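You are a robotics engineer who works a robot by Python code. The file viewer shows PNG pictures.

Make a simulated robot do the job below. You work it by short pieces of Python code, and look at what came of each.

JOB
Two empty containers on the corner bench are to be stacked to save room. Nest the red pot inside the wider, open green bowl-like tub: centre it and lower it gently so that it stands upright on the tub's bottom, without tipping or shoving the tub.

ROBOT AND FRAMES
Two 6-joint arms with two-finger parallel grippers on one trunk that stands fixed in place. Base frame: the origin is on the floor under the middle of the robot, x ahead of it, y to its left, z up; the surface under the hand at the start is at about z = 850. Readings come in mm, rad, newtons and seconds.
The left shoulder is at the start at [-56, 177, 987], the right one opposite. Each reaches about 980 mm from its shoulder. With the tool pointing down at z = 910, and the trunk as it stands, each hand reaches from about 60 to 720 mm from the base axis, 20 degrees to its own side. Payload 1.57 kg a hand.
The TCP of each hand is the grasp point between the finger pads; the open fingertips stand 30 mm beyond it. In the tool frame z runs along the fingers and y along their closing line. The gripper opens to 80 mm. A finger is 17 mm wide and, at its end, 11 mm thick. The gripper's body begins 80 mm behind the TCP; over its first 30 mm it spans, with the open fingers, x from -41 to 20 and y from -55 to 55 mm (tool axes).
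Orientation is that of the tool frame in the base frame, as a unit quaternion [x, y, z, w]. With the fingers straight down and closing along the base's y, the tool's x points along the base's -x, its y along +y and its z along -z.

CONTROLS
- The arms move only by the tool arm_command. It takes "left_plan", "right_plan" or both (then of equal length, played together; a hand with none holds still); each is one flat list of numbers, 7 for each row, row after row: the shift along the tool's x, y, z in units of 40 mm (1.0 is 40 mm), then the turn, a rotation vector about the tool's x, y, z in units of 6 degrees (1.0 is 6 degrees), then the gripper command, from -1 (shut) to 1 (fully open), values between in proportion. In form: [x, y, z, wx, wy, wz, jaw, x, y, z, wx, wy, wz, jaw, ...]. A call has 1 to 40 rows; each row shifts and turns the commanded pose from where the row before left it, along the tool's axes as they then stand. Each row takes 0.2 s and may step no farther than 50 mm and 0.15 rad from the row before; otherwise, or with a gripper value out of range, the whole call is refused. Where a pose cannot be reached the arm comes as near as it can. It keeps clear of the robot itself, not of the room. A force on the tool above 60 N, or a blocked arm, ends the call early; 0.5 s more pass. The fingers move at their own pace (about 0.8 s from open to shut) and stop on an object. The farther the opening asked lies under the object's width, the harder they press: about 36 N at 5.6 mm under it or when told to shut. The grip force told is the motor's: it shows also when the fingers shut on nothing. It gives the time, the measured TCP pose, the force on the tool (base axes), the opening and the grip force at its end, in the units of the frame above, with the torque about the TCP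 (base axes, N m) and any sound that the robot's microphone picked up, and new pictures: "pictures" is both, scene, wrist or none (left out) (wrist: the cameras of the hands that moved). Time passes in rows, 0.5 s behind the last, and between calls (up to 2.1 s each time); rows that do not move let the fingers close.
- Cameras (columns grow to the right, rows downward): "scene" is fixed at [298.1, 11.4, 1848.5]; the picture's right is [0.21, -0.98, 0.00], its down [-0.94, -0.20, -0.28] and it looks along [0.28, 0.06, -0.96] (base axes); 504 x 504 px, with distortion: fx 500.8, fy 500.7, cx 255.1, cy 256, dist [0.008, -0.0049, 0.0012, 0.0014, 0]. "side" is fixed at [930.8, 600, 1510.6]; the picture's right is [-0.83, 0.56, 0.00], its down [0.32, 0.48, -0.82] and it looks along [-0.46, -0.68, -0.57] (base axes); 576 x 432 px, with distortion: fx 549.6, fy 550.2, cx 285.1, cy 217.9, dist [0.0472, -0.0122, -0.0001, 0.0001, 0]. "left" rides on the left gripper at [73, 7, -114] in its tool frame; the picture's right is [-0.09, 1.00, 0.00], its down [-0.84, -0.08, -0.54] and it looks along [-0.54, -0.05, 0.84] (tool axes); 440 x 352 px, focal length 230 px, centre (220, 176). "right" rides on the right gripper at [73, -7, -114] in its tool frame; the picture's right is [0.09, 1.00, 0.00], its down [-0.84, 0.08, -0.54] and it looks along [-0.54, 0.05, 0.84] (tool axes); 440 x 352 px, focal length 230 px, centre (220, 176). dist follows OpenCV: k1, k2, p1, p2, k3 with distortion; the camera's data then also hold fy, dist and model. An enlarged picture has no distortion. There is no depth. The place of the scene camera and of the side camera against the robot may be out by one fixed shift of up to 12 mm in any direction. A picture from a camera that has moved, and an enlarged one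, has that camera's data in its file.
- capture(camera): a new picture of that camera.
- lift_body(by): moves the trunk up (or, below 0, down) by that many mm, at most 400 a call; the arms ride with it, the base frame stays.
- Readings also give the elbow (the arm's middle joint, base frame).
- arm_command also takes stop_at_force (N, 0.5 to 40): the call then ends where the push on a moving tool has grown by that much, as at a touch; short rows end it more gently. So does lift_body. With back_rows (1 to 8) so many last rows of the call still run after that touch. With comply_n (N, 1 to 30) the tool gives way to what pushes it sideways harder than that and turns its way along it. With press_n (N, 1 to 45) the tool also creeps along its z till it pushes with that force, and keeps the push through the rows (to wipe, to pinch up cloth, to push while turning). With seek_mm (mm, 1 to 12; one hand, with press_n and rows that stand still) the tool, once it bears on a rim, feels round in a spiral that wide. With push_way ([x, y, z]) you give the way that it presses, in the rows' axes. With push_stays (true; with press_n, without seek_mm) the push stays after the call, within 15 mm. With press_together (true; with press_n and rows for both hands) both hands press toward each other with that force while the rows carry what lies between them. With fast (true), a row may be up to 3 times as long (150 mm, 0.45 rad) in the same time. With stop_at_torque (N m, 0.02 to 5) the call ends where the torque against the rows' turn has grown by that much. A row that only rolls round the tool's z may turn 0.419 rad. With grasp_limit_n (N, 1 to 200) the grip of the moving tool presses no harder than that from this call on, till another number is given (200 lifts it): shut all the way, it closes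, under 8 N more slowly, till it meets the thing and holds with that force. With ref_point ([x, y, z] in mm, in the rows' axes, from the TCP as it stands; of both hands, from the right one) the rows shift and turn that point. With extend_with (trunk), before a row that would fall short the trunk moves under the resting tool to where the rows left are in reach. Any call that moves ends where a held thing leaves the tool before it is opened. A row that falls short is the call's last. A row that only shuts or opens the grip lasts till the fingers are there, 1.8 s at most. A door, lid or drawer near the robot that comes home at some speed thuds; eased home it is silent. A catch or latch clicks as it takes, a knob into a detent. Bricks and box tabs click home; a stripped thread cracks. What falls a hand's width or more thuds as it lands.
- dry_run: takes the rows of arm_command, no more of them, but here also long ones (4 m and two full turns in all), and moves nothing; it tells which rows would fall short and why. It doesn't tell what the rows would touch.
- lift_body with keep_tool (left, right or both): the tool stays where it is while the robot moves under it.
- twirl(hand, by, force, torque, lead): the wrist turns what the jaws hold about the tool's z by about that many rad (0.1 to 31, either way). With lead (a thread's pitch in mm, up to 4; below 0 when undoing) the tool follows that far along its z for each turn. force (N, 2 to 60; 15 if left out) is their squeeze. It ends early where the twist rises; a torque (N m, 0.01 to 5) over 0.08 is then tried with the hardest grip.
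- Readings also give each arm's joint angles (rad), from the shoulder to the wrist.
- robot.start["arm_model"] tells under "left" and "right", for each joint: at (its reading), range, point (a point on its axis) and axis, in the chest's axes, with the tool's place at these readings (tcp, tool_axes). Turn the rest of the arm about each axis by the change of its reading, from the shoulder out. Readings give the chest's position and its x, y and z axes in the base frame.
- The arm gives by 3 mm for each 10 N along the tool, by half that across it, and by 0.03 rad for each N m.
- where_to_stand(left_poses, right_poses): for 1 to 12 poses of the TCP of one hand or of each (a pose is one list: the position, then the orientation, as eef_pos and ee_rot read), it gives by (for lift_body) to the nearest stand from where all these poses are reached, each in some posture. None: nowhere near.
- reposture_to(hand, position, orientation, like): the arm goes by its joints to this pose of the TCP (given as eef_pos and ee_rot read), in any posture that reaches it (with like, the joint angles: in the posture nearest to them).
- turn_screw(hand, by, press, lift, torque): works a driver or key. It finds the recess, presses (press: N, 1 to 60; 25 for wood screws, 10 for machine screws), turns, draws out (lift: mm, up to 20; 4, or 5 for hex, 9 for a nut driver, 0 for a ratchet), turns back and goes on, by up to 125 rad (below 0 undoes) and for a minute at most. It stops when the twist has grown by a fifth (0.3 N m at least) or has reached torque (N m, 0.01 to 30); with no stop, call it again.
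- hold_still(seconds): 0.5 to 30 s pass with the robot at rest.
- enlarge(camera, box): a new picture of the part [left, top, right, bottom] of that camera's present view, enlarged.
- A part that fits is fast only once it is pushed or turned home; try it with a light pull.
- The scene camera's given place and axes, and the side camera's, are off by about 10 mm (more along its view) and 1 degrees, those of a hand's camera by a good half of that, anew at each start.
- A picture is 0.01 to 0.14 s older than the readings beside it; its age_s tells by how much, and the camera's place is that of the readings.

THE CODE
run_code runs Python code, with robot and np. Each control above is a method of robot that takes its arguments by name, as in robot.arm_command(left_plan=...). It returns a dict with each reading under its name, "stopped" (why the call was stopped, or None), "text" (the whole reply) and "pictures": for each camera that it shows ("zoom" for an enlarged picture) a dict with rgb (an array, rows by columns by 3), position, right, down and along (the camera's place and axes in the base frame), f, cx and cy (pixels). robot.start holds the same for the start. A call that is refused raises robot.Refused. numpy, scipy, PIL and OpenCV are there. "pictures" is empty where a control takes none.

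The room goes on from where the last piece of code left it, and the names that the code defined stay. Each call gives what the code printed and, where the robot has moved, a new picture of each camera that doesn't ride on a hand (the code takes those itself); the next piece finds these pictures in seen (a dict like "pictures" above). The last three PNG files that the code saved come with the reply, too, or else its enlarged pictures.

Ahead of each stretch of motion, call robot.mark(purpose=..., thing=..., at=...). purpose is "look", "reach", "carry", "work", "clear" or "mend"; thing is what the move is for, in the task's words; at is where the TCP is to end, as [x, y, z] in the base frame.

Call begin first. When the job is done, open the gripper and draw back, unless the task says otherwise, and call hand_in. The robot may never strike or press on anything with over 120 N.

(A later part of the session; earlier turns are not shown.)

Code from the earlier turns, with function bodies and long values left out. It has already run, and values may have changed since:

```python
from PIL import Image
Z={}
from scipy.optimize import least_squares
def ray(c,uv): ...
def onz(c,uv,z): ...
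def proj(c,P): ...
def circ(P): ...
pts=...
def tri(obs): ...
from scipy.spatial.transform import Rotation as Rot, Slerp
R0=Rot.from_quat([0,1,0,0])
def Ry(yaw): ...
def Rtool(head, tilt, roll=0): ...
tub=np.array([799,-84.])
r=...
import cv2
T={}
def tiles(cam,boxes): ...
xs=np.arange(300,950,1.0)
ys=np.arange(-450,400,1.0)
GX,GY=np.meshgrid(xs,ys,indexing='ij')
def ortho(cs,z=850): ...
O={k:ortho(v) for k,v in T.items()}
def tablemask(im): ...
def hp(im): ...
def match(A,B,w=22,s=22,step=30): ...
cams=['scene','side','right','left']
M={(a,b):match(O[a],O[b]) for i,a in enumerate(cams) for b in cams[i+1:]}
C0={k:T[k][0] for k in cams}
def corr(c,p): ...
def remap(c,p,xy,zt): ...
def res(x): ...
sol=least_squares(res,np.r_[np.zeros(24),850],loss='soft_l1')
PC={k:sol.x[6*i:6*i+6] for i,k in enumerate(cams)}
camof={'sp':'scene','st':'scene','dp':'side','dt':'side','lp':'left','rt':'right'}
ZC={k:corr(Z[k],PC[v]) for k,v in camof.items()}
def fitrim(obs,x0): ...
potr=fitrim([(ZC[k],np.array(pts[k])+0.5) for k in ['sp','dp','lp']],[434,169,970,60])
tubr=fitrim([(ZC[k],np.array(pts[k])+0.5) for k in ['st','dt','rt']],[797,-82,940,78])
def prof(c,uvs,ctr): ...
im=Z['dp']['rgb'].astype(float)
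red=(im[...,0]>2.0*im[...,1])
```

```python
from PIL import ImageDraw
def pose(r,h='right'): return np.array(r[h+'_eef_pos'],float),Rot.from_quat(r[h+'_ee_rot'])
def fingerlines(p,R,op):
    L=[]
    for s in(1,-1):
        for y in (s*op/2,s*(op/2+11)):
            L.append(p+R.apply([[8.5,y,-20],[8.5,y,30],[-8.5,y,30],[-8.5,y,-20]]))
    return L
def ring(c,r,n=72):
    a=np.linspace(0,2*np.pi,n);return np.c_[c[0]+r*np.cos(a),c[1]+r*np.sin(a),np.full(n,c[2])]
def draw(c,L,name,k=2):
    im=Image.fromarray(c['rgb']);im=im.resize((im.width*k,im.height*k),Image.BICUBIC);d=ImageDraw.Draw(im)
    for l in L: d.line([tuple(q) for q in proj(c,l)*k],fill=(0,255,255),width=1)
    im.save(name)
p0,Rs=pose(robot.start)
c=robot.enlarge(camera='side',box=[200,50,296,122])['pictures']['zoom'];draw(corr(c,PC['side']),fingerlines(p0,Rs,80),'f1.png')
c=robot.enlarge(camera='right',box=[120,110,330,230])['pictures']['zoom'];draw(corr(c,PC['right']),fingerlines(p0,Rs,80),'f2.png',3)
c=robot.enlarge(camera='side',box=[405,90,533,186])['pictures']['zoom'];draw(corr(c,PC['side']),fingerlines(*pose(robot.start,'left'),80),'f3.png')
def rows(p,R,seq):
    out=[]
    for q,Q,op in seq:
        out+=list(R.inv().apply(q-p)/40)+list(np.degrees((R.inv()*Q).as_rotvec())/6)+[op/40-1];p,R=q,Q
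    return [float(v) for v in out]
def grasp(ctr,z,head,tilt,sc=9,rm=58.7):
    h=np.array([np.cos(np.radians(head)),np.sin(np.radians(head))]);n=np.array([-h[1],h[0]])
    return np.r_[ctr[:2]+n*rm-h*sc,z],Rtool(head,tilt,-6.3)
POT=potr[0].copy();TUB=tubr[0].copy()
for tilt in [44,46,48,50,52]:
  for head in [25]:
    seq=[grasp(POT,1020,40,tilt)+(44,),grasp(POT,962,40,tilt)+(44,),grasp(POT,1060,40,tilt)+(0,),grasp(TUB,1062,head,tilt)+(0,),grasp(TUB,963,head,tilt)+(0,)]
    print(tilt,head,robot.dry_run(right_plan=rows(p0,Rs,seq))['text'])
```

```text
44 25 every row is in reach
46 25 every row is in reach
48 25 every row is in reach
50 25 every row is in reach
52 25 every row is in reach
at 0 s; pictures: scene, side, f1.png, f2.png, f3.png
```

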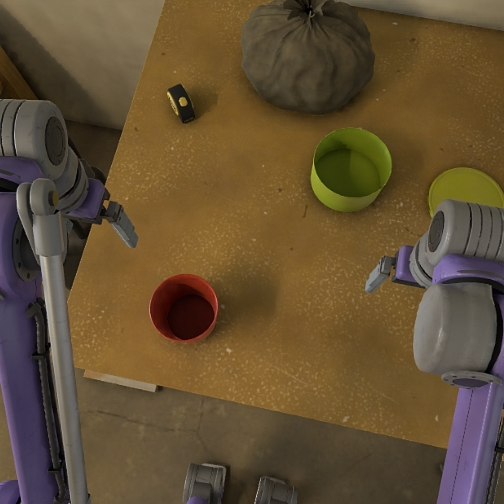

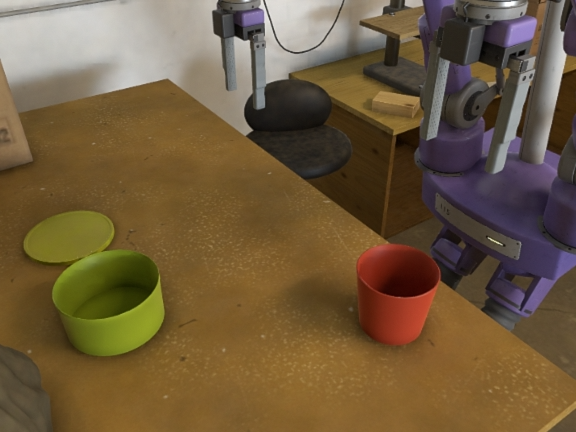

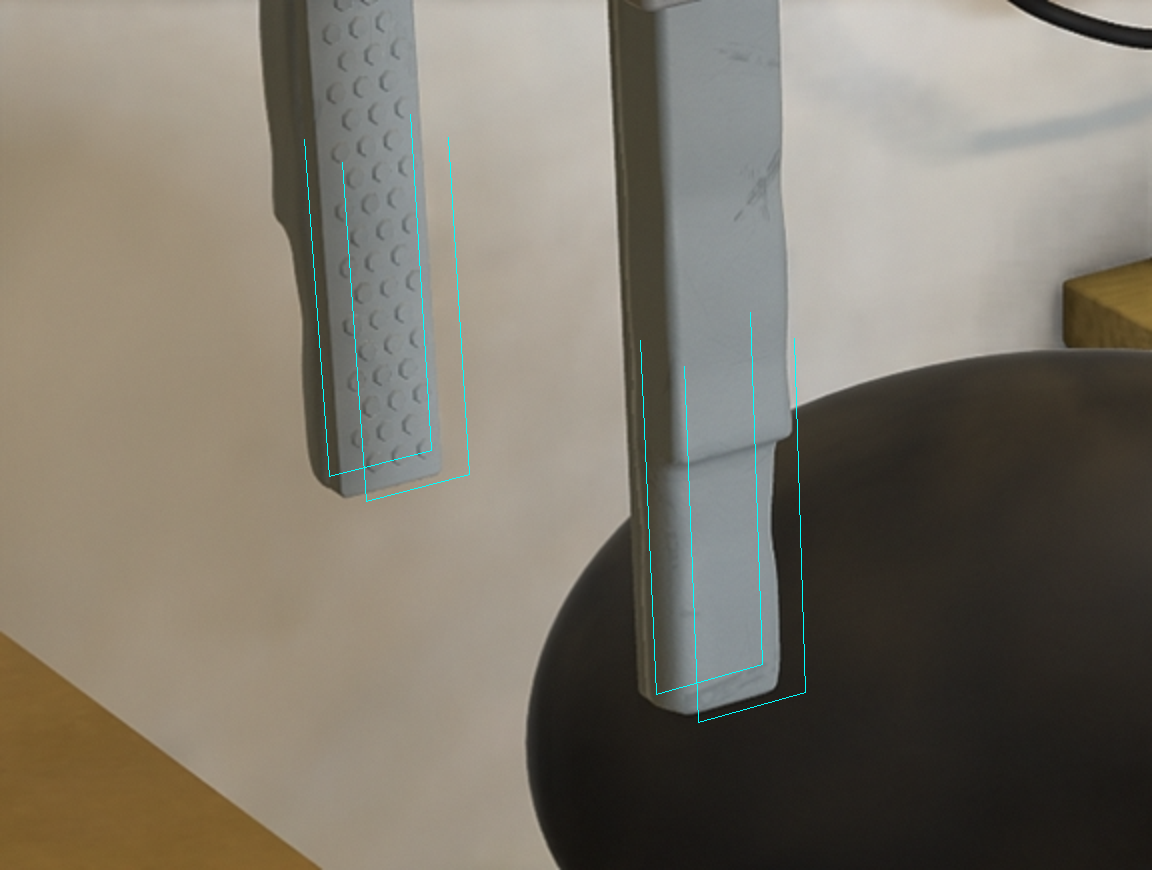

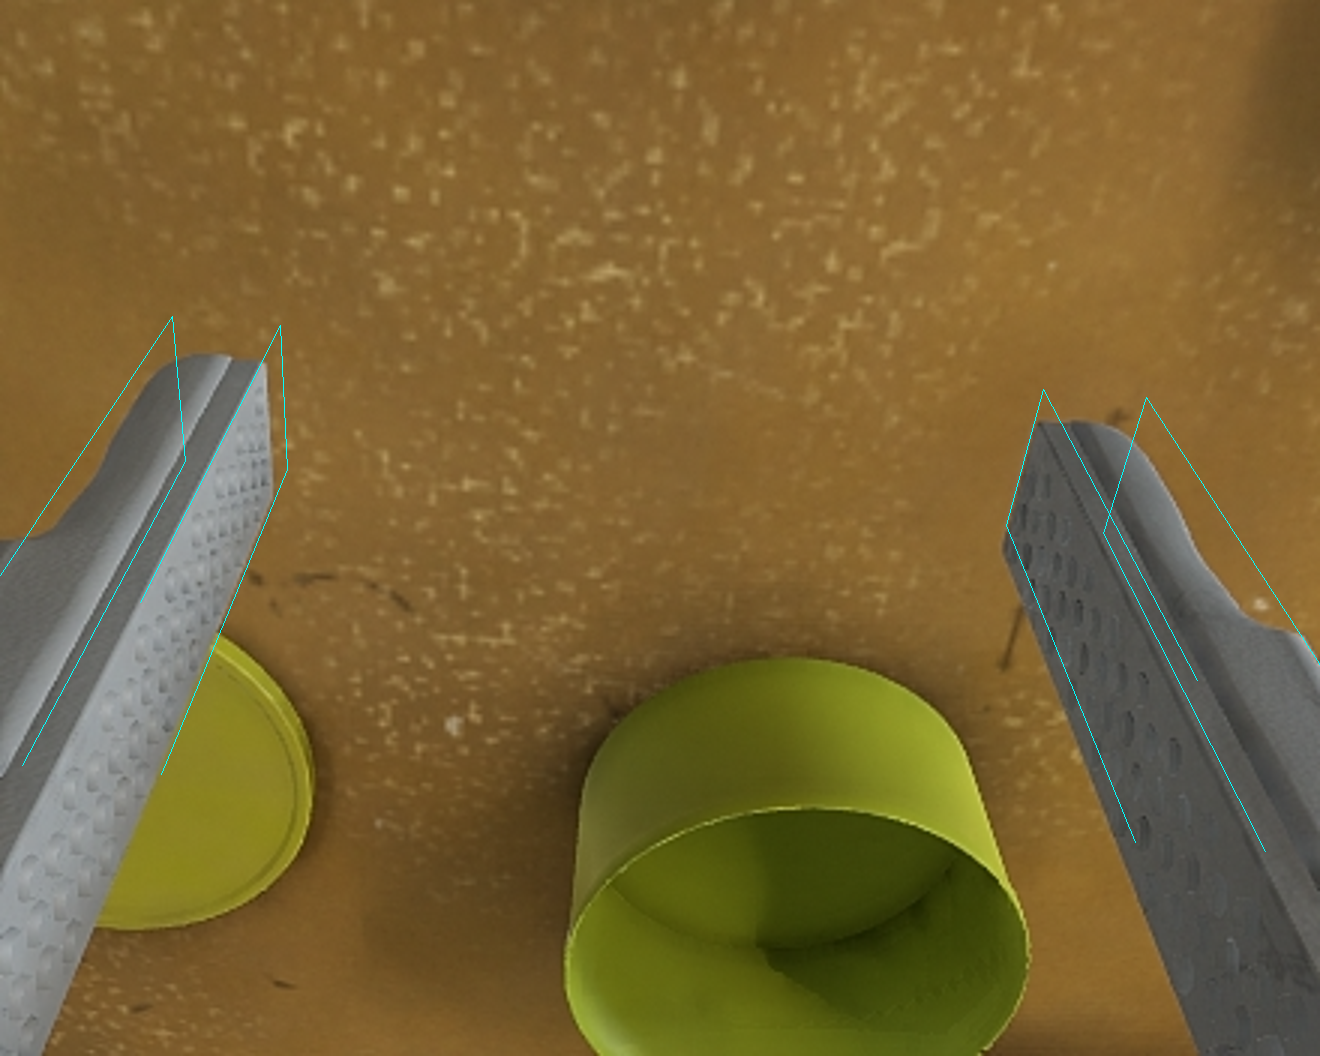

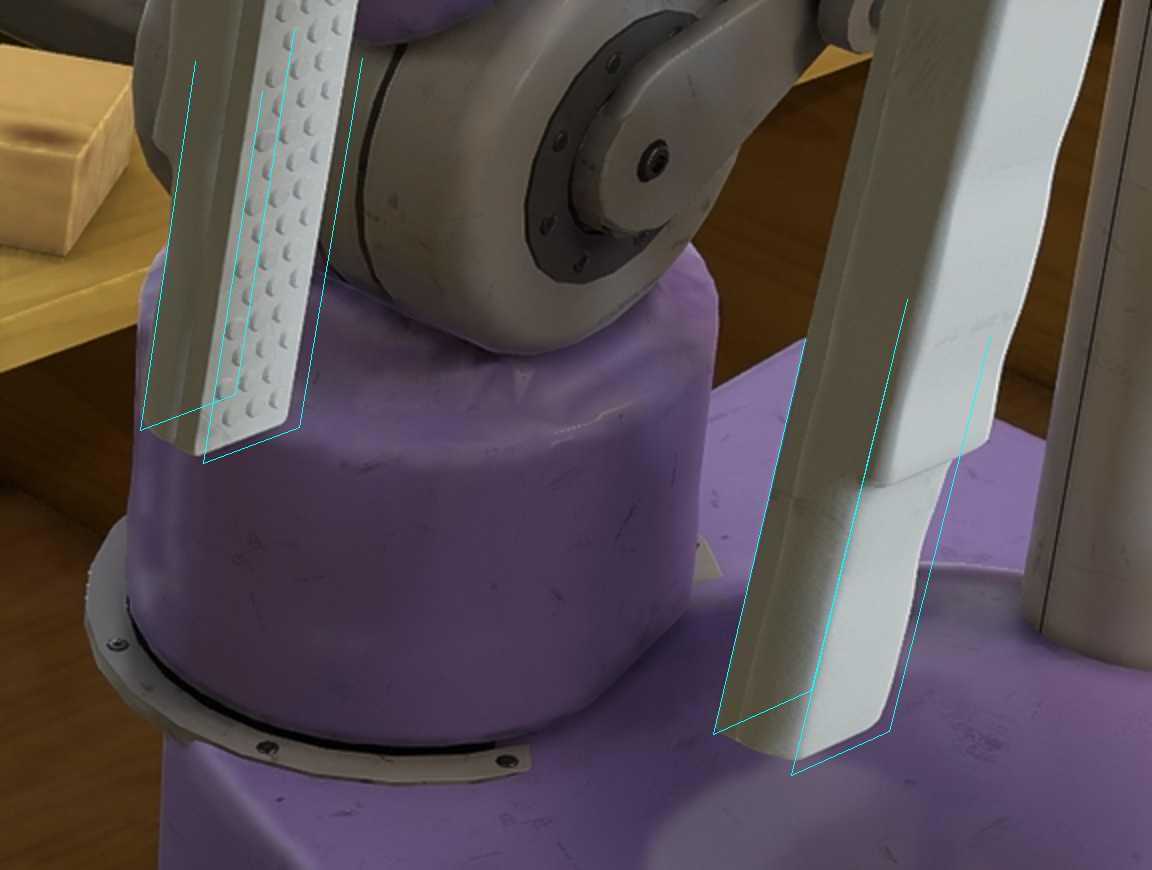

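```python
F1=robot.enlarge(camera='side',box=[200,50,296,122])['pictures']['zoom']
F2=robot.enlarge(camera='right',box=[120,110,330,230])['pictures']['zoom']
F3=robot.enlarge(camera='side',box=[405,90,533,186])['pictures']['zoom']
pl,Rl=pose(robot.start,'left')
def tp(p,R,v): return p+R.apply(v)
FO=[('side',F1,tp(p0,Rs,[0,-40,30]),np.array([392.5,486])/2),('side',F1,tp(p0,Rs,[-8.3,40,30]),np.array([638,692])/2),
('side',F3,tp(pl,Rl,[0,-40,30]),np.array([243,440.5])/2),('side',F3,tp(pl,Rl,[-8.3,40,30]),np.array([716,729])/2),
('right',F2,tp(p0,Rs,[8.3,-40,30]),np.array([266,360])/3),('right',F2,tp(p0,Rs,[-8.3,-40,30]),np.array([274,505])/3),
('right',F2,tp(p0,Rs,[8.3,40,30]),np.array([1036,420])/3),('right',F2,tp(p0,Rs,[-8.3,40,30]),np.array([1001,552])/3),
('left',Z['left0'],tp(pl,Rl,[8.3,-40,30]),np.array([320,283])/2),('left',Z['left0'],tp(pl,Rl,[8.3,40,30]),np.array([549,264])/2)]
def res2(x):
    P={k:x[6*i:6*i+6] for i,k in enumerate(cams)};r=[res(x)]
    for k,c,X,uv in FO:
        cc=corr(c,P[k]);r.append((proj(cc,X)[0]-uv)/c['f']*np.linalg.norm(X-c['position'])/0.6)
    return np.concatenate(r)
sol2=least_squares(res2,sol.x)
print(sol2.x[:24].reshape(4,6),sol2.x[24],sol2.fun[-20:]*0.6,np.std(sol2.fun[:-45])*0.6)
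PC={k:sol2.x[6*i:6*i+6] for i,k in enumerate(cams)};ZT=sol2.x[24]
ZC={k:corr(Z[k],PC[v]) for k,v in camof.items()}
potr=fitrim([(ZC[k],np.array(pts[k])+0.5) for k in ['sp','dp','lp']],[434,169,970,60]);print(potr)
tubr=fitrim([(ZC[k],np.array(pts[k])+0.5) for k in ['st','dt','rt']],[797,-82,940,78]);print(tubr)
POT=potr[0].copy();TUB=tubr[0].copy()
CH=np.array(robot.start['chest position']);CA=np.array(robot.start['chest axes'])
def ext(p,R):
    w=CA@(p+R.apply([0,0,-220])-CH)-np.array([30,-176.6,0]);return np.hypot(np.hypot(w[0],w[1])-100,w[2])
for tilt in [35,38,40,42,44,46,48,50]:
    head=25
    seq=[grasp(POT,1020,40,tilt)+(44,),grasp(POT,962,40,tilt)+(44,),grasp(POT,1060,40,tilt)+(0,),grasp(TUB,1062,head,tilt)+(0,),grasp(TUB,963,head,tilt)+(0,)]
    print(tilt,head,round(ext(*seq[3][:2]),1),robot.dry_run(right_plan=rows(p0,Rs,seq))['text'])
```

```text
[[ -1.298  -3.639  -6.177  -0.046  -0.335  -0.405]
 [ -5.948 -11.497  -4.201   0.371  -0.862  -0.431]
 [ -3.174   1.614  -8.568  -0.259  -0.371  -0.57 ]
 [  0.354   1.722   6.26    0.268  -0.056   0.195]] 851.1098141460884 [ 0.171 -0.159 -0.382 -0.141  0.52  -0.188 -0.253 -0.302  0.523  0.134
  0.56  -0.729 -0.53  -0.064 -0.518 -0.119  0.501  0.185 -0.16   0.2  ] 0.1617113215830613
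(array([439.482, 165.662, 960.248,  61.454]), np.float64(0.4635399751082197))
(array([800.85 , -89.137, 932.782,  78.367]), np.float64(0.5527563697420277))
35 25 666.1 right hand would fall short: row 4 (row 4: the arm is stretched; short by 11.0 mm and 0.0 rad; another posture of the arm reaches the last pose; with extend_with the robot looks for a place from which the rows are in reach)
38 25 655.4 every row is in reach
40 25 648.4 every row is in reach
42 25 641.5 every row is in reach
44 25 634.7 every row is in reach
46 25 628.0 every row is in reach
48 25 621.5 every row is in reach
50 25 615.1 every row is in reach
at 0 s; pictures: scene, side, 146_zoom.png, 147_zoom.png, 148_zoom.png
```

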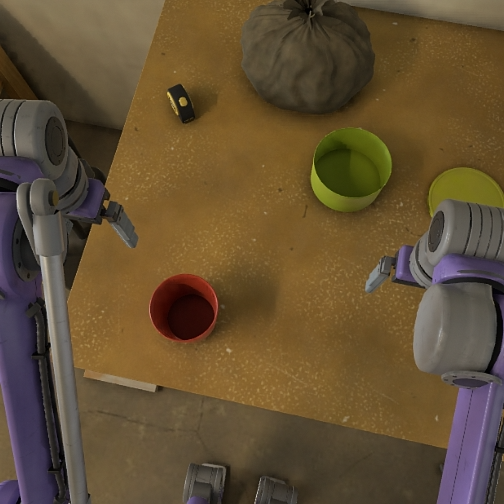

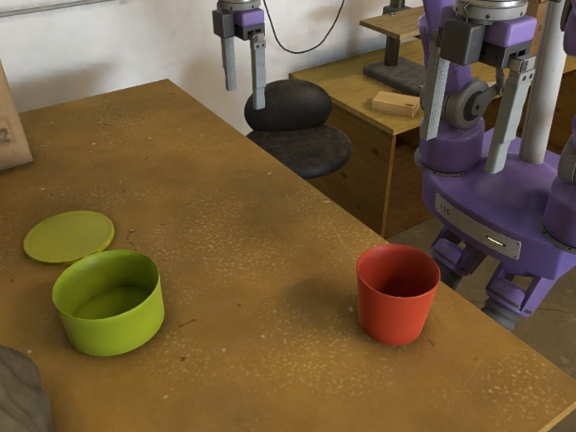

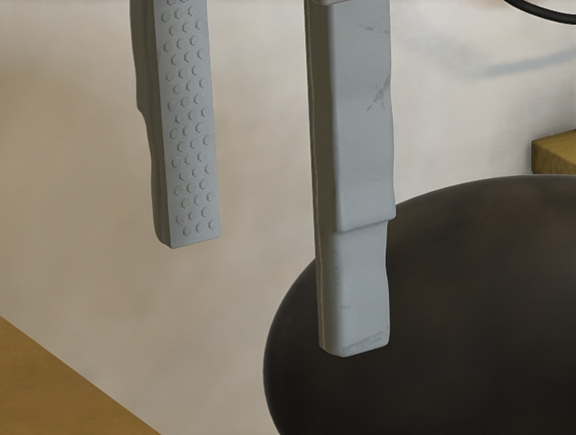

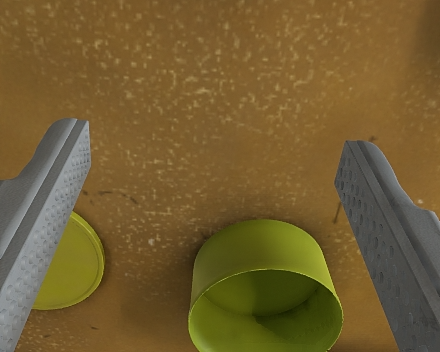

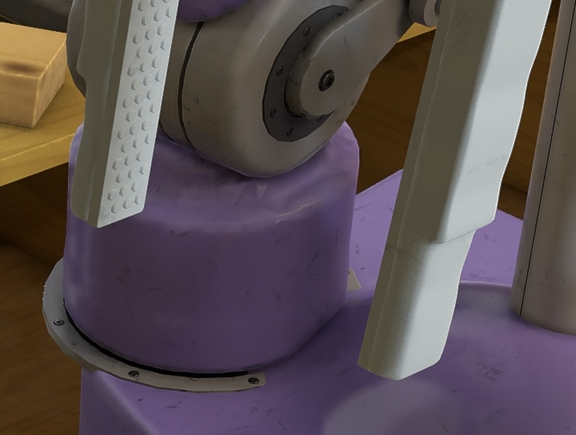

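```python
from math import comb
TILT=47
def bez(P,t):
    n=len(P)-1;return sum(comb(n,i)*(1-t)**(n-i)*t**i*np.array(P[i],float) for i in range(n+1))
def path(P,Ra,Rb,n,opa,opb,rotend=1.0):
    tt=np.linspace(0,1,400);X=np.array([bez(P,t) for t in tt]);S=np.r_[0,np.cumsum(np.linalg.norm(np.diff(X,axis=0),axis=1))];S/=S[-1]
    sl=Slerp([0,1],Rot.concatenate([Ra,Rb]));out=[]
    for i in range(1,n+1):
        u=i/n;e=u*u*(3-2*u)
        out.append((bez(P,np.interp(e,S,tt)),sl(min(1,e/rotend)),opa+(opb-opa)*e))
    return out
G,RG=grasp(POT,POT[2]+2.5,42,TILT)
PRE=G-RG.apply([0,0,55])
seq=path([p0,PRE+np.array([0,-40,70]),PRE],Rs,RG,16,80,40)
pl_=rows(p0,Rs,seq);a=np.array(pl_).reshape(-1,7)
print(G,PRE,np.linalg.norm(a[:,:3],axis=1).max()*40,np.radians(np.linalg.norm(a[:,3:6],axis=1).max()*6))
d=robot.dry_run(right_plan=pl_)['text'];print(d)
if d.startswith('every row'):
    robot.mark(purpose='reach',thing='red pot',at=[float(v) for v in G])
    r=robot.arm_command(right_plan=pl_,pictures='wrist');print(r['text'])
    CMD=(PRE,RG)
    # hand camera's correction in tool axes
    HC=np.r_[Rs.inv().apply(PC['right'][:3]),Rs.inv().apply(PC['right'][3:])]
    def hcorr(c,R): return corr(c,np.r_[R.apply(HC[:3]),R.apply(HC[3:])])
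    p,R=pose(r)
    L=fingerlines(p,R,r['right_opening'])+[ring(POT,POT[3])]
    draw(hcorr(r['pictures']['right'],R),L,'a1.png')
    draw(corr(robot.enlarge(camera='scene',box=[115,255,245,385])['pictures']['zoom'],PC['scene']),L,'a2.png')
    draw(corr(robot.enlarge(camera='side',box=[335,180,515,315])['pictures']['zoom'],PC['side']),L,'a3.png')
```

```text
[393.516 203.263 962.748] [ 360.869  179.406 1000.032] 38.40108877058213 0.10454145849061969
every row is in reach
t: 3.8
left_eef_pos: [471.0, 254.7, 1239.6]
left_ee_rot: [0.0, 1.0, 0.0, -0.001]
left_contact_force: [1.0, 0.3, 0.4]
left_moment: [0.01, 0.03, -0.03]
left_opening: 80.1
left_grasp_force: 0.1
left_joint angles: [0.171, 0.44, 0.0, 0.74, 0.024, 1.426, -0.173]
left_elbow: [131.3, 198.7, 1273.2]
right_eef_pos: [359.3, 178.8, 1001.9]
right_ee_rot: [-0.348, 0.846, 0.098, 0.391]
right_contact_force: [0.1, 0.0, 0.7]
right_moment: [0.0, 0.02, -0.02]
right_opening: 39.2
right_grasp_force: 0.1
right_joint angles: [-0.791, -0.052, 0.0, 2.028, -0.302, 0.654, 0.12]
right_elbow: [-19.1, -191.0, 1328.4]
right joints allow a turn about the tool's z of: [2.793, -3.142]
trunk travel left (down, up): [-270.0, 58.0]
chest position: [-85.7, -1.0, 991.6]
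chest axes: [[0.9892, 0.0, -0.1463], [0.0, 1.0, 0.0001], [0.1463, -0.0001, 0.9892]]
at 4 s; pictures: scene, side, a1.png, a2.png, a3.png
```

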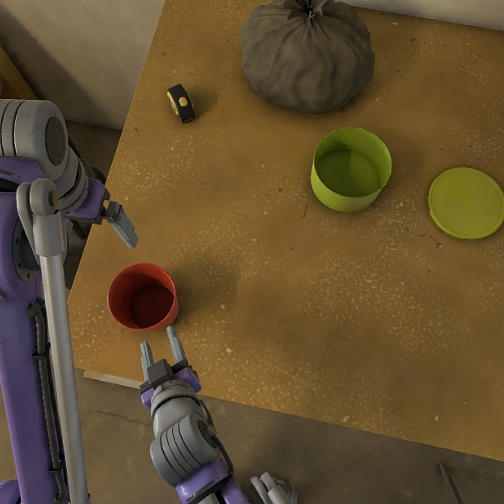

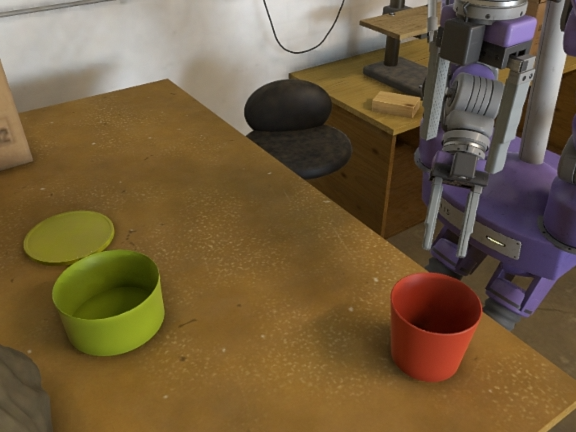

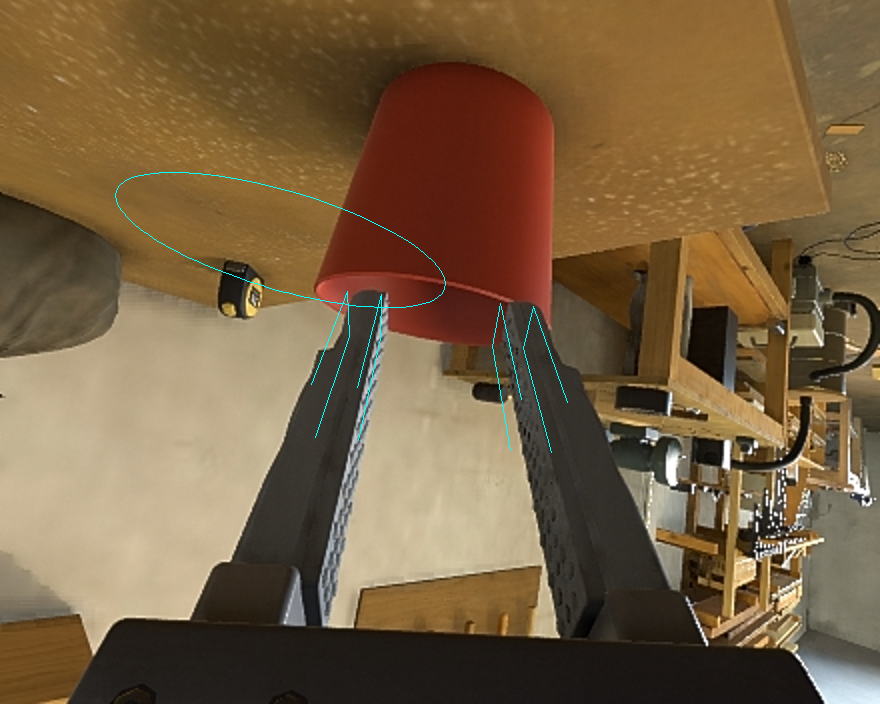

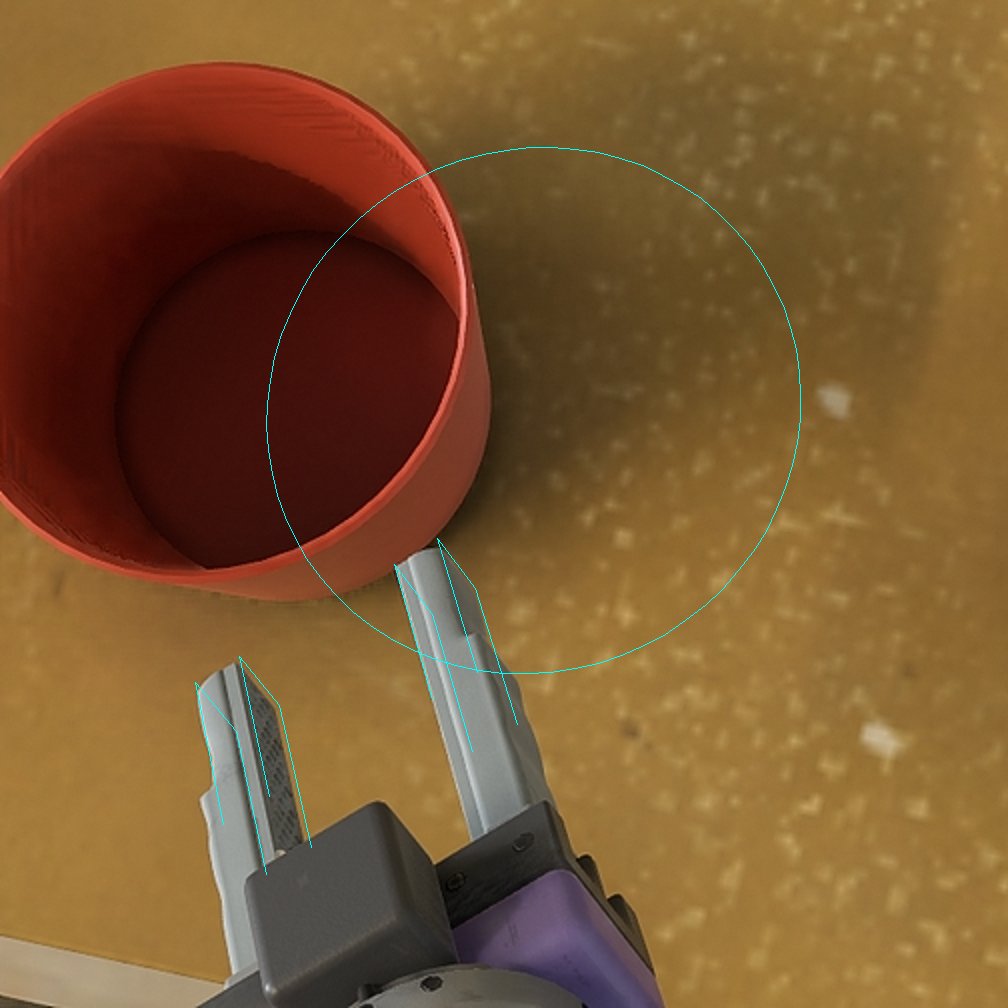

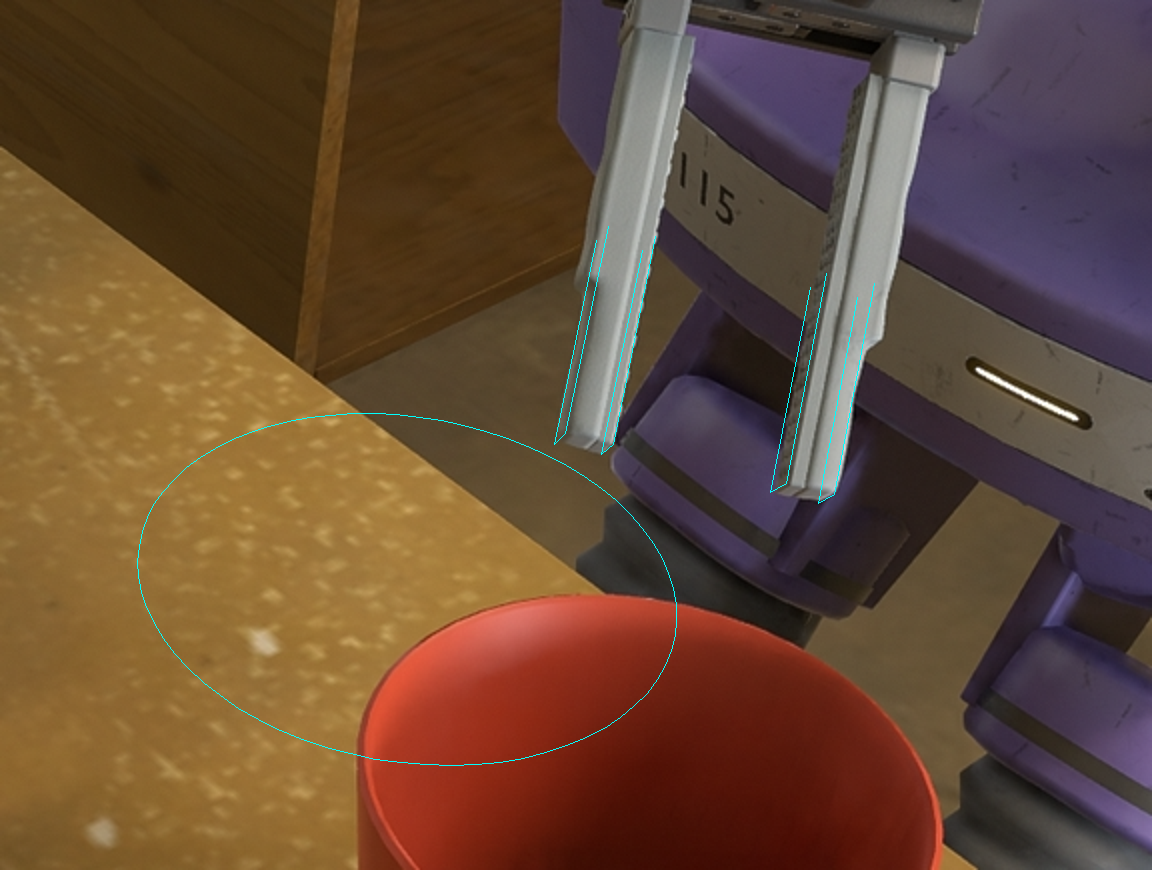

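```python
for q,Q,op in seq[6:]:
    f=np.vstack(fingerlines(q,Q,op));cam=q+Q.apply([73,-7,-114])
    print(q.round(0),'lowest finger',f[:,2].min().round(0),'cam',cam.round(0))
N={}
N['sp']=corr(robot.enlarge(camera='scene',box=[94,248,194,348])['pictures']['zoom'],PC['scene'])
N['dp']=corr(robot.enlarge(camera='side',box=[355,265,515,385])['pictures']['zoom'],PC['side'])
N['st']=corr(robot.enlarge(camera='scene',box=[301,120,401,220])['pictures']['zoom'],PC['scene'])
Image.fromarray(N['sp']['rgb']).save('b1.png');Image.fromarray(N['dp']['rgb']).save('b2.png');draw(N['st'],[ring(TUB,TUB[3])],'b3.png',1)
```

```text
[ 433.  -21. 1112.] lowest finger 1080.0 cam [ 334.  -62. 1195.]
[ 419.   13. 1100.] lowest finger 1068.0 cam [ 317.  -37. 1174.]
[ 405.   46. 1086.] lowest finger 1056.0 cam [ 302.  -12. 1152.]
[ 393.   78. 1072.] lowest finger 1042.0 cam [ 289.   12. 1129.]
[ 381.  108. 1057.] lowest finger 1027.0 cam [ 278.   34. 1105.]
[ 372.  133. 1042.] lowest finger 1012.0 cam [ 271.   54. 1083.]
[ 366.  154. 1028.] lowest finger 997.0 cam [ 266.   69. 1062.]
[ 362.  169. 1014.] lowest finger 984.0 cam [ 264.   80. 1043.]
[ 361.  177. 1004.] lowest finger 974.0 cam [ 264.   86. 1030.]
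[ 361.  179. 1000.] lowest finger 970.0 cam [ 265.   87. 1025.]
at 4 s; pictures: b1.png, b2.png, b3.png
```

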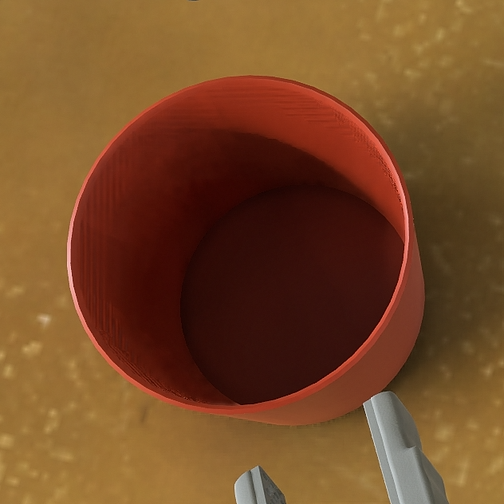

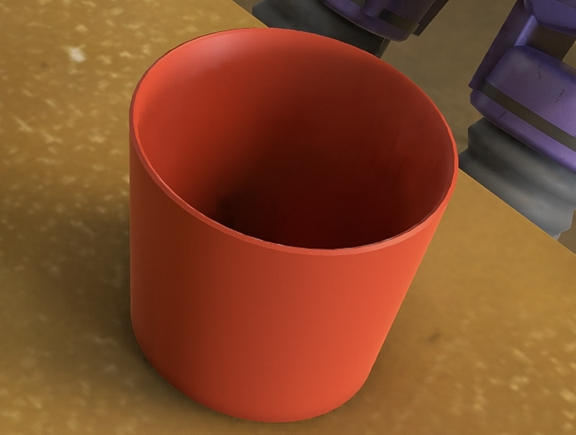

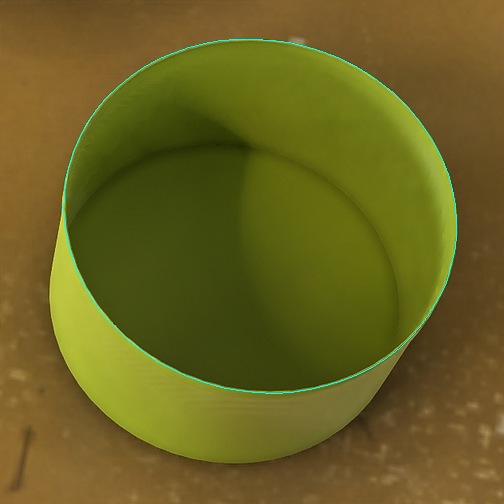

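```python
ps=[(250,75),(67,255),(411,235),(235,416),(122,130),(365,122),(368,356),(112,366)]
pd=[(129,120),(260,27),(459,170),(325,255),(185,213),(410,236),(395,69),(170,50)]
s=fitrim([(N['sp'],np.array(ps)+0.5),(N['dp'],np.array(pd)+0.5)],[440,240,960,61]);print(s)
print(circ(onz(N['sp'],np.array(ps)+0.5,960.2)),circ(onz(N['dp'],np.array(pd)+0.5,960.2)))
print('old',circ(onz(ZC['sp'],np.array(pts['sp'])+0.5,960.2)),circ(onz(ZC['dp'],np.array(pts['dp'])+0.5,960.2)))
POT2=s[0].copy()
p,R=pose(r)
print((RG.inv()*R).as_rotvec(degrees=True))
L=fingerlines(p,R,r['right_opening'])+[ring(POT2,POT2[3])]
draw(hcorr(robot.enlarge(camera='right',box=[140,90,290,210])['pictures']['zoom'],R),L,'a1.png')
draw(corr(robot.enlarge(camera='left',box=[130,0,280,120])['pictures']['zoom'],PC['left']),L,'a2.png')
for head in [42,48,54,60]:
    g,Rg=grasp(POT2,962.7,head,TILT)
    sq=[(g+[0,0,42]-Rg.apply([0,0,1])*[20,20,0],Rg,40),(g,Rg,40),(g+[0,0,50],Rg,0),grasp(TUB,1062,25,TILT)+(0,)]
    print(head,g.round(1),'wrist',(g-Rg.apply([0,0,220])).round(0),robot.dry_run(right_plan=rows(*CMD,sq))['text'])
```

```text
(array([443.485, 244.504, 959.866,  61.736]), np.float64(0.5179023162826333))
[443.3 244.5  61.7   0.5] [443.9 244.6  61.8   0.5]
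old [439.2 165.4  61.7   0.3] [439.3 165.5  61.3   0.4]
[-0.164 -0.266  0.111]
42 [397.5 282.1 962.7] wrist [ 267.  187. 1112.] every row is in reach
48 [393.8 277.1 962.7] wrist [ 274.  169. 1112.] every row is in reach
54 [390.7 271.7 962.7] wrist [ 283.  151. 1112.] every row is in reach
60 [388.1 266.1 962.7] wrist [ 293.  135. 1112.] every row is in reach
at 4 s; pictures: scene, side, a1.png, a2.png
```

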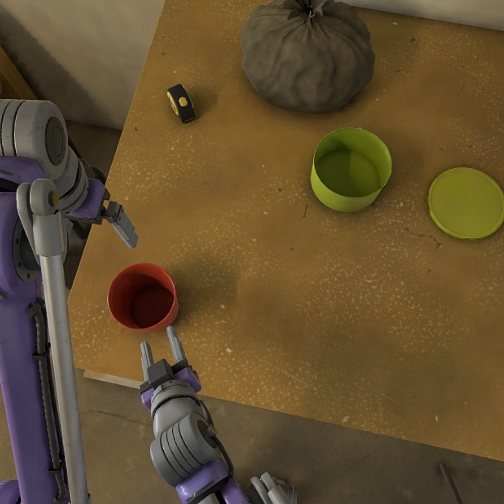

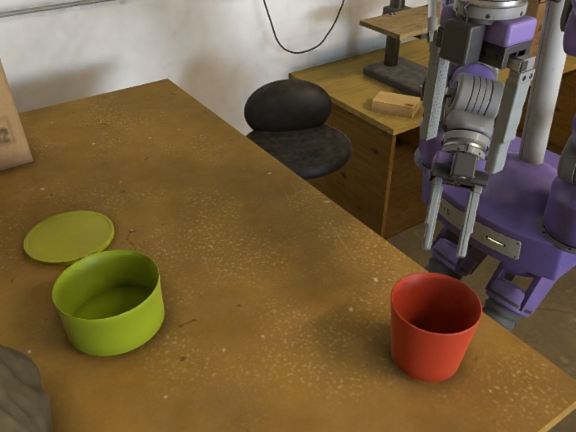

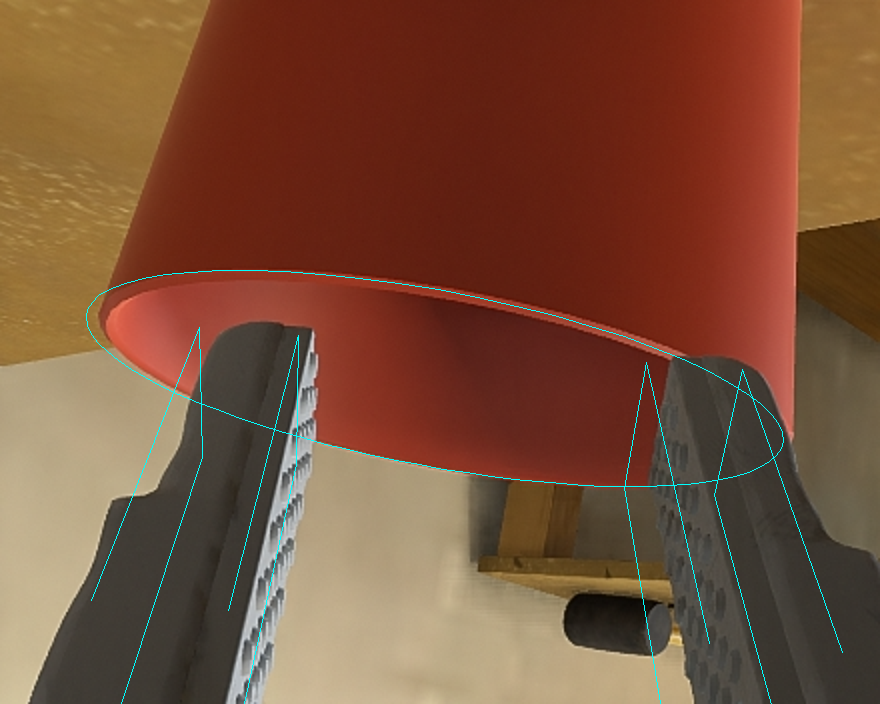

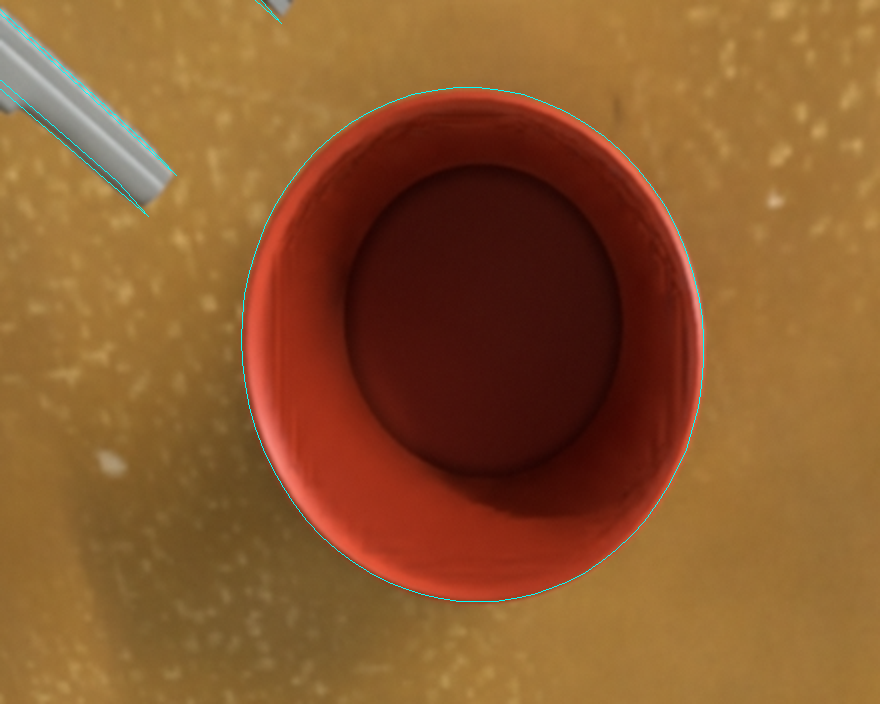

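```python
G2,RG2=grasp(POT2,962.3,58,TILT,rm=58.2)
sq=path([CMD[0],np.r_[G2[:2]-[14,25],1008],np.r_[G2[:2]-[5,8],1008],G2],CMD[1],RG2,10,40,40,rotend=0.8)
fp=np.array([[x,s*y,z] for x in(-8.5,8.5) for s in (1,-1) for y in (20,31) for z in range(-40,31,5)])
rg=ring(POT2,POT2[3]-1,200)
mins=[]
for q,Q,op in sq:
    f=q+Q.apply(fp);mins.append(np.linalg.norm(f[:,None]-rg[None],axis=2).min());print(q.round(0),round(mins[-1],1))
pl_=rows(*CMD,sq);d=robot.dry_run(right_plan=pl_)['text'];print(d)
if d.startswith('every row') and min(mins)>8:
    robot.mark(purpose='reach',thing='red pot',at=[float(v) for v in G2])
    r=robot.arm_command(right_plan=pl_,pictures='wrist');print(r['text'])
    CMD=(G2,RG2);p,R=pose(r);print(G2,(RG2.inv()*R).as_rotvec(degrees=True))
    L=fingerlines(p,R,r['right_opening'])+[ring(POT2,POT2[3])]
    draw(hcorr(r['pictures']['right'],R),L,'a1.png')
    draw(corr(robot.enlarge(camera='left',box=[150,0,300,120])['pictures']['zoom'],PC['left']),L,'a2.png')
    draw(corr(robot.enlarge(camera='side',box=[375,240,555,375])['pictures']['zoom'],PC['side']),L,'a3.png')
```

```text
[ 362.  183. 1000.] 30.7
[ 364.  191. 1001.] 24.8
[ 367.  204. 1003.] 19.5
[ 371.  219. 1004.] 20.9
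[ 376.  236. 1003.] 18.9
[381. 251. 998.] 15.5
[385. 261. 986.] 14.1
[388. 265. 974.] 16.4
[389. 267. 966.] 17.2
[389. 268. 962.] 16.6
every row is in reach
t: 6.0
left_eef_pos: [471.2, 254.8, 1239.5]
left_ee_rot: [0.0, 1.0, 0.0, -0.001]
left_contact_force: [0.9, -0.8, 0.3]
left_moment: [0.03, 0.02, -0.01]
left_opening: 80.1
left_grasp_force: 0.1
left_joint angles: [0.171, 0.44, 0.0, 0.74, 0.024, 1.426, -0.173]
left_elbow: [131.3, 198.7, 1273.2]
right_eef_pos: [390.2, 266.3, 961.3]
right_ee_rot: [-0.462, 0.791, 0.147, 0.373]
right_contact_force: [-0.5, 0.1, 0.1]
right_moment: [0.04, 0.0, 0.01]
right_opening: 39.2
right_grasp_force: 0.0
right_joint angles: [-0.771, 0.234, 0.0, 2.101, 0.051, 0.649, -0.361]
right_elbow: [48.6, -120.3, 1308.5]
right joints allow a turn about the tool's z of: [3.316, -2.618]
trunk travel left (down, up): [-270.0, 58.0]
chest position: [-85.6, -0.9, 991.6]
chest axes: [[0.9892, 0.0, -0.1464], [0.0, 1.0, 0.0], [0.1464, 0.0, 0.9892]]
[389.359 267.713 962.3  ] [0.254 0.086 0.05 ]
at 6 s; pictures: scene, side, a1.png, a2.png, a3.png
```

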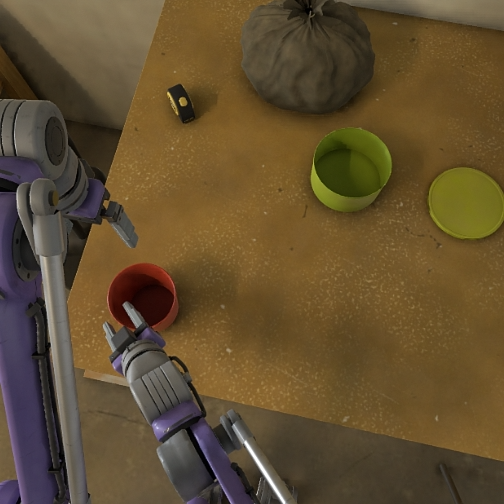

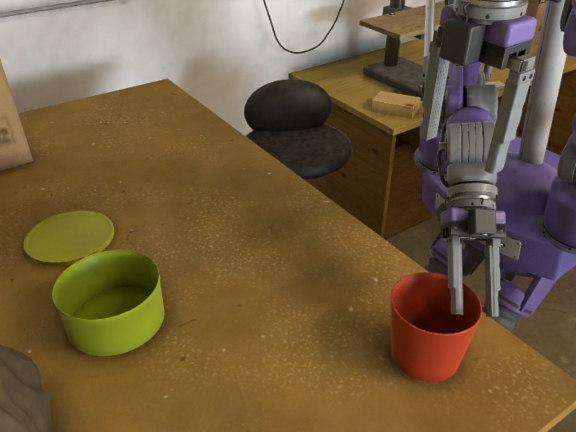

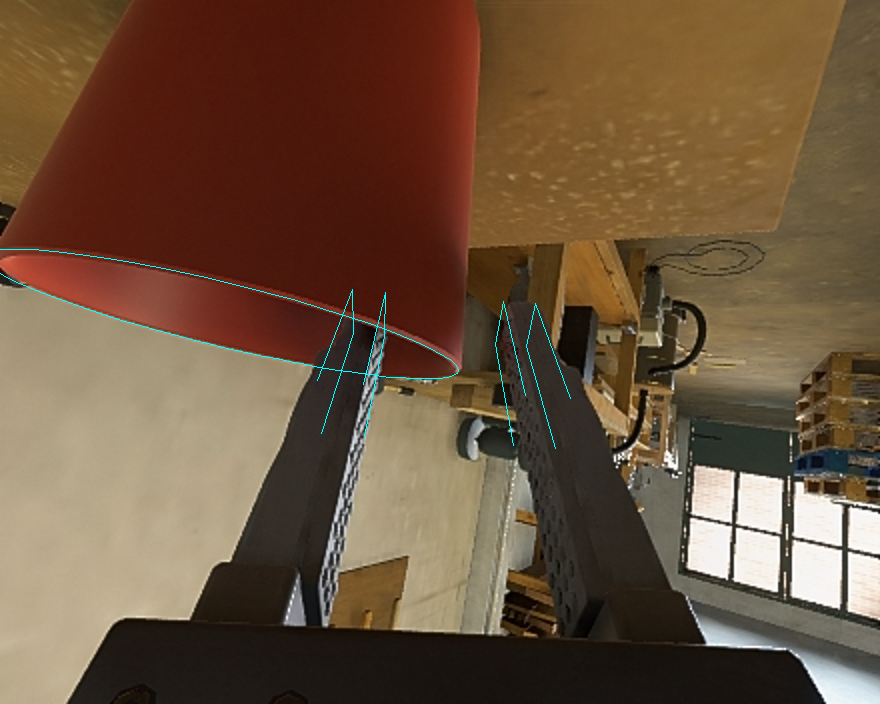

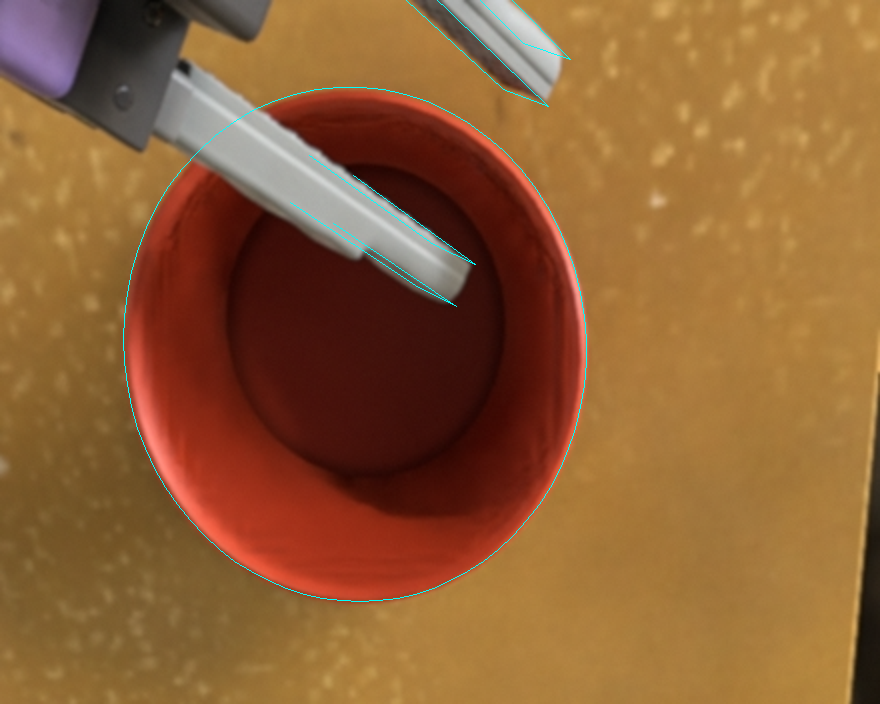

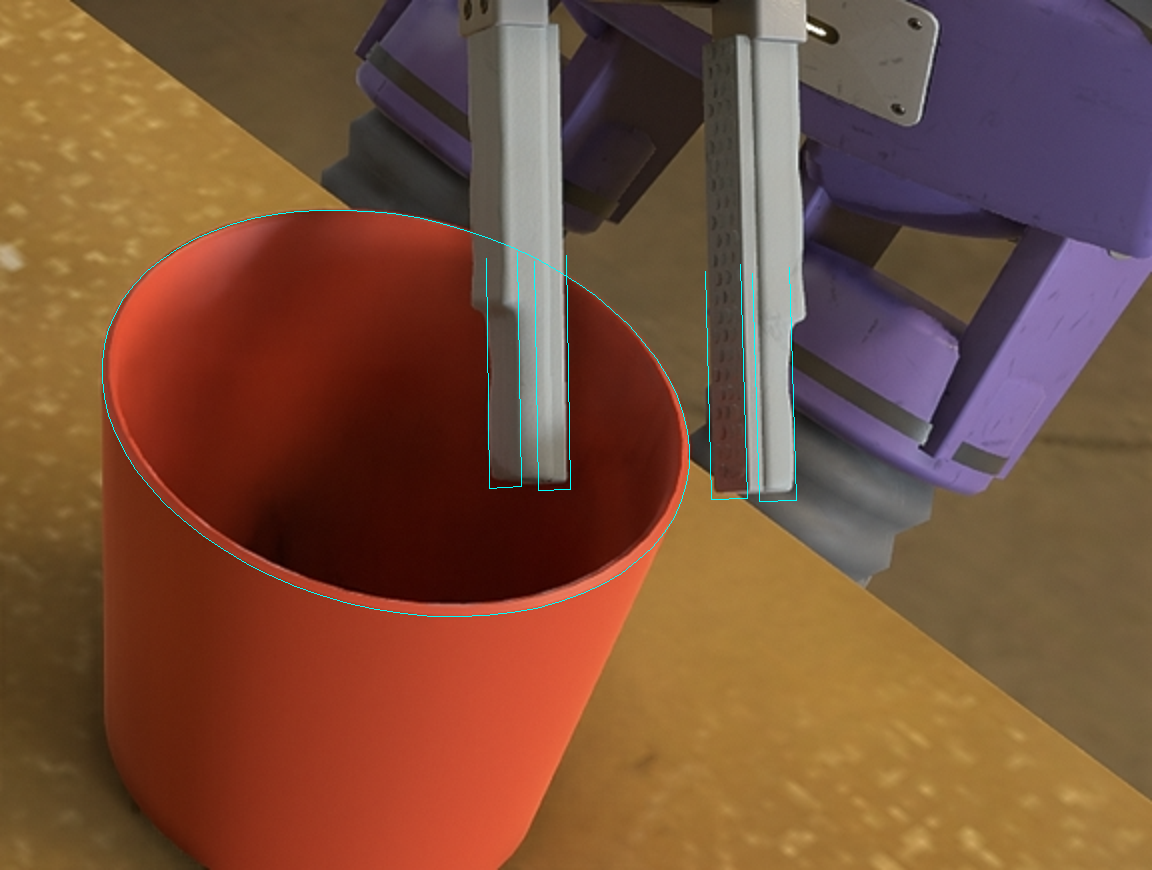

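```python
r=robot.arm_command(right_plan=[0,0,0,0,0,0,-0.7, 0,0,0,0,0,0,-1],pictures='wrist')
def show(r):
    print({k:r[k] for k in ['stopped','t','right_eef_pos','right_contact_force','right_moment','right_opening','right_grasp_force','right_joint angles','chest position']})
    print([l for l in r['text'].split('\n') if not l.startswith(('left_','right_','chest','trunk','t:'))])
show(r)
p,R=pose(r)
L=fingerlines(p,R,r['right_opening'])+[ring(POT2,POT2[3])]
H_grasp=r['pictures']['right']
draw(hcorr(r['pictures']['right'],R),L,'a1.png')
draw(corr(robot.enlarge(camera='left',box=[150,0,300,120])['pictures']['zoom'],PC['left']),L,'a2.png')
draw(corr(robot.enlarge(camera='side',box=[375,250,555,385])['pictures']['zoom'],PC['side']),L,'a3.png')
```

```text
{'stopped': None, 't': 7.4, 'right_eef_pos': [390.4, 266.1, 961.4], 'right_contact_force': [0.5, 0.4, -1.2], 'right_moment': [0.0, -0.02, -0.04], 'right_opening': 5.9, 'right_grasp_force': 36.1, 'right_joint angles': [-0.768, 0.234, 0.0, 2.1, 0.066, 0.651, -0.38], 'chest position': [-85.6, -0.9, 991.6]}
["right joints allow a turn about the tool's z of: [3.316, -2.618]"]
at 7 s; pictures: scene, side, a1.png, a2.png, a3.png
```

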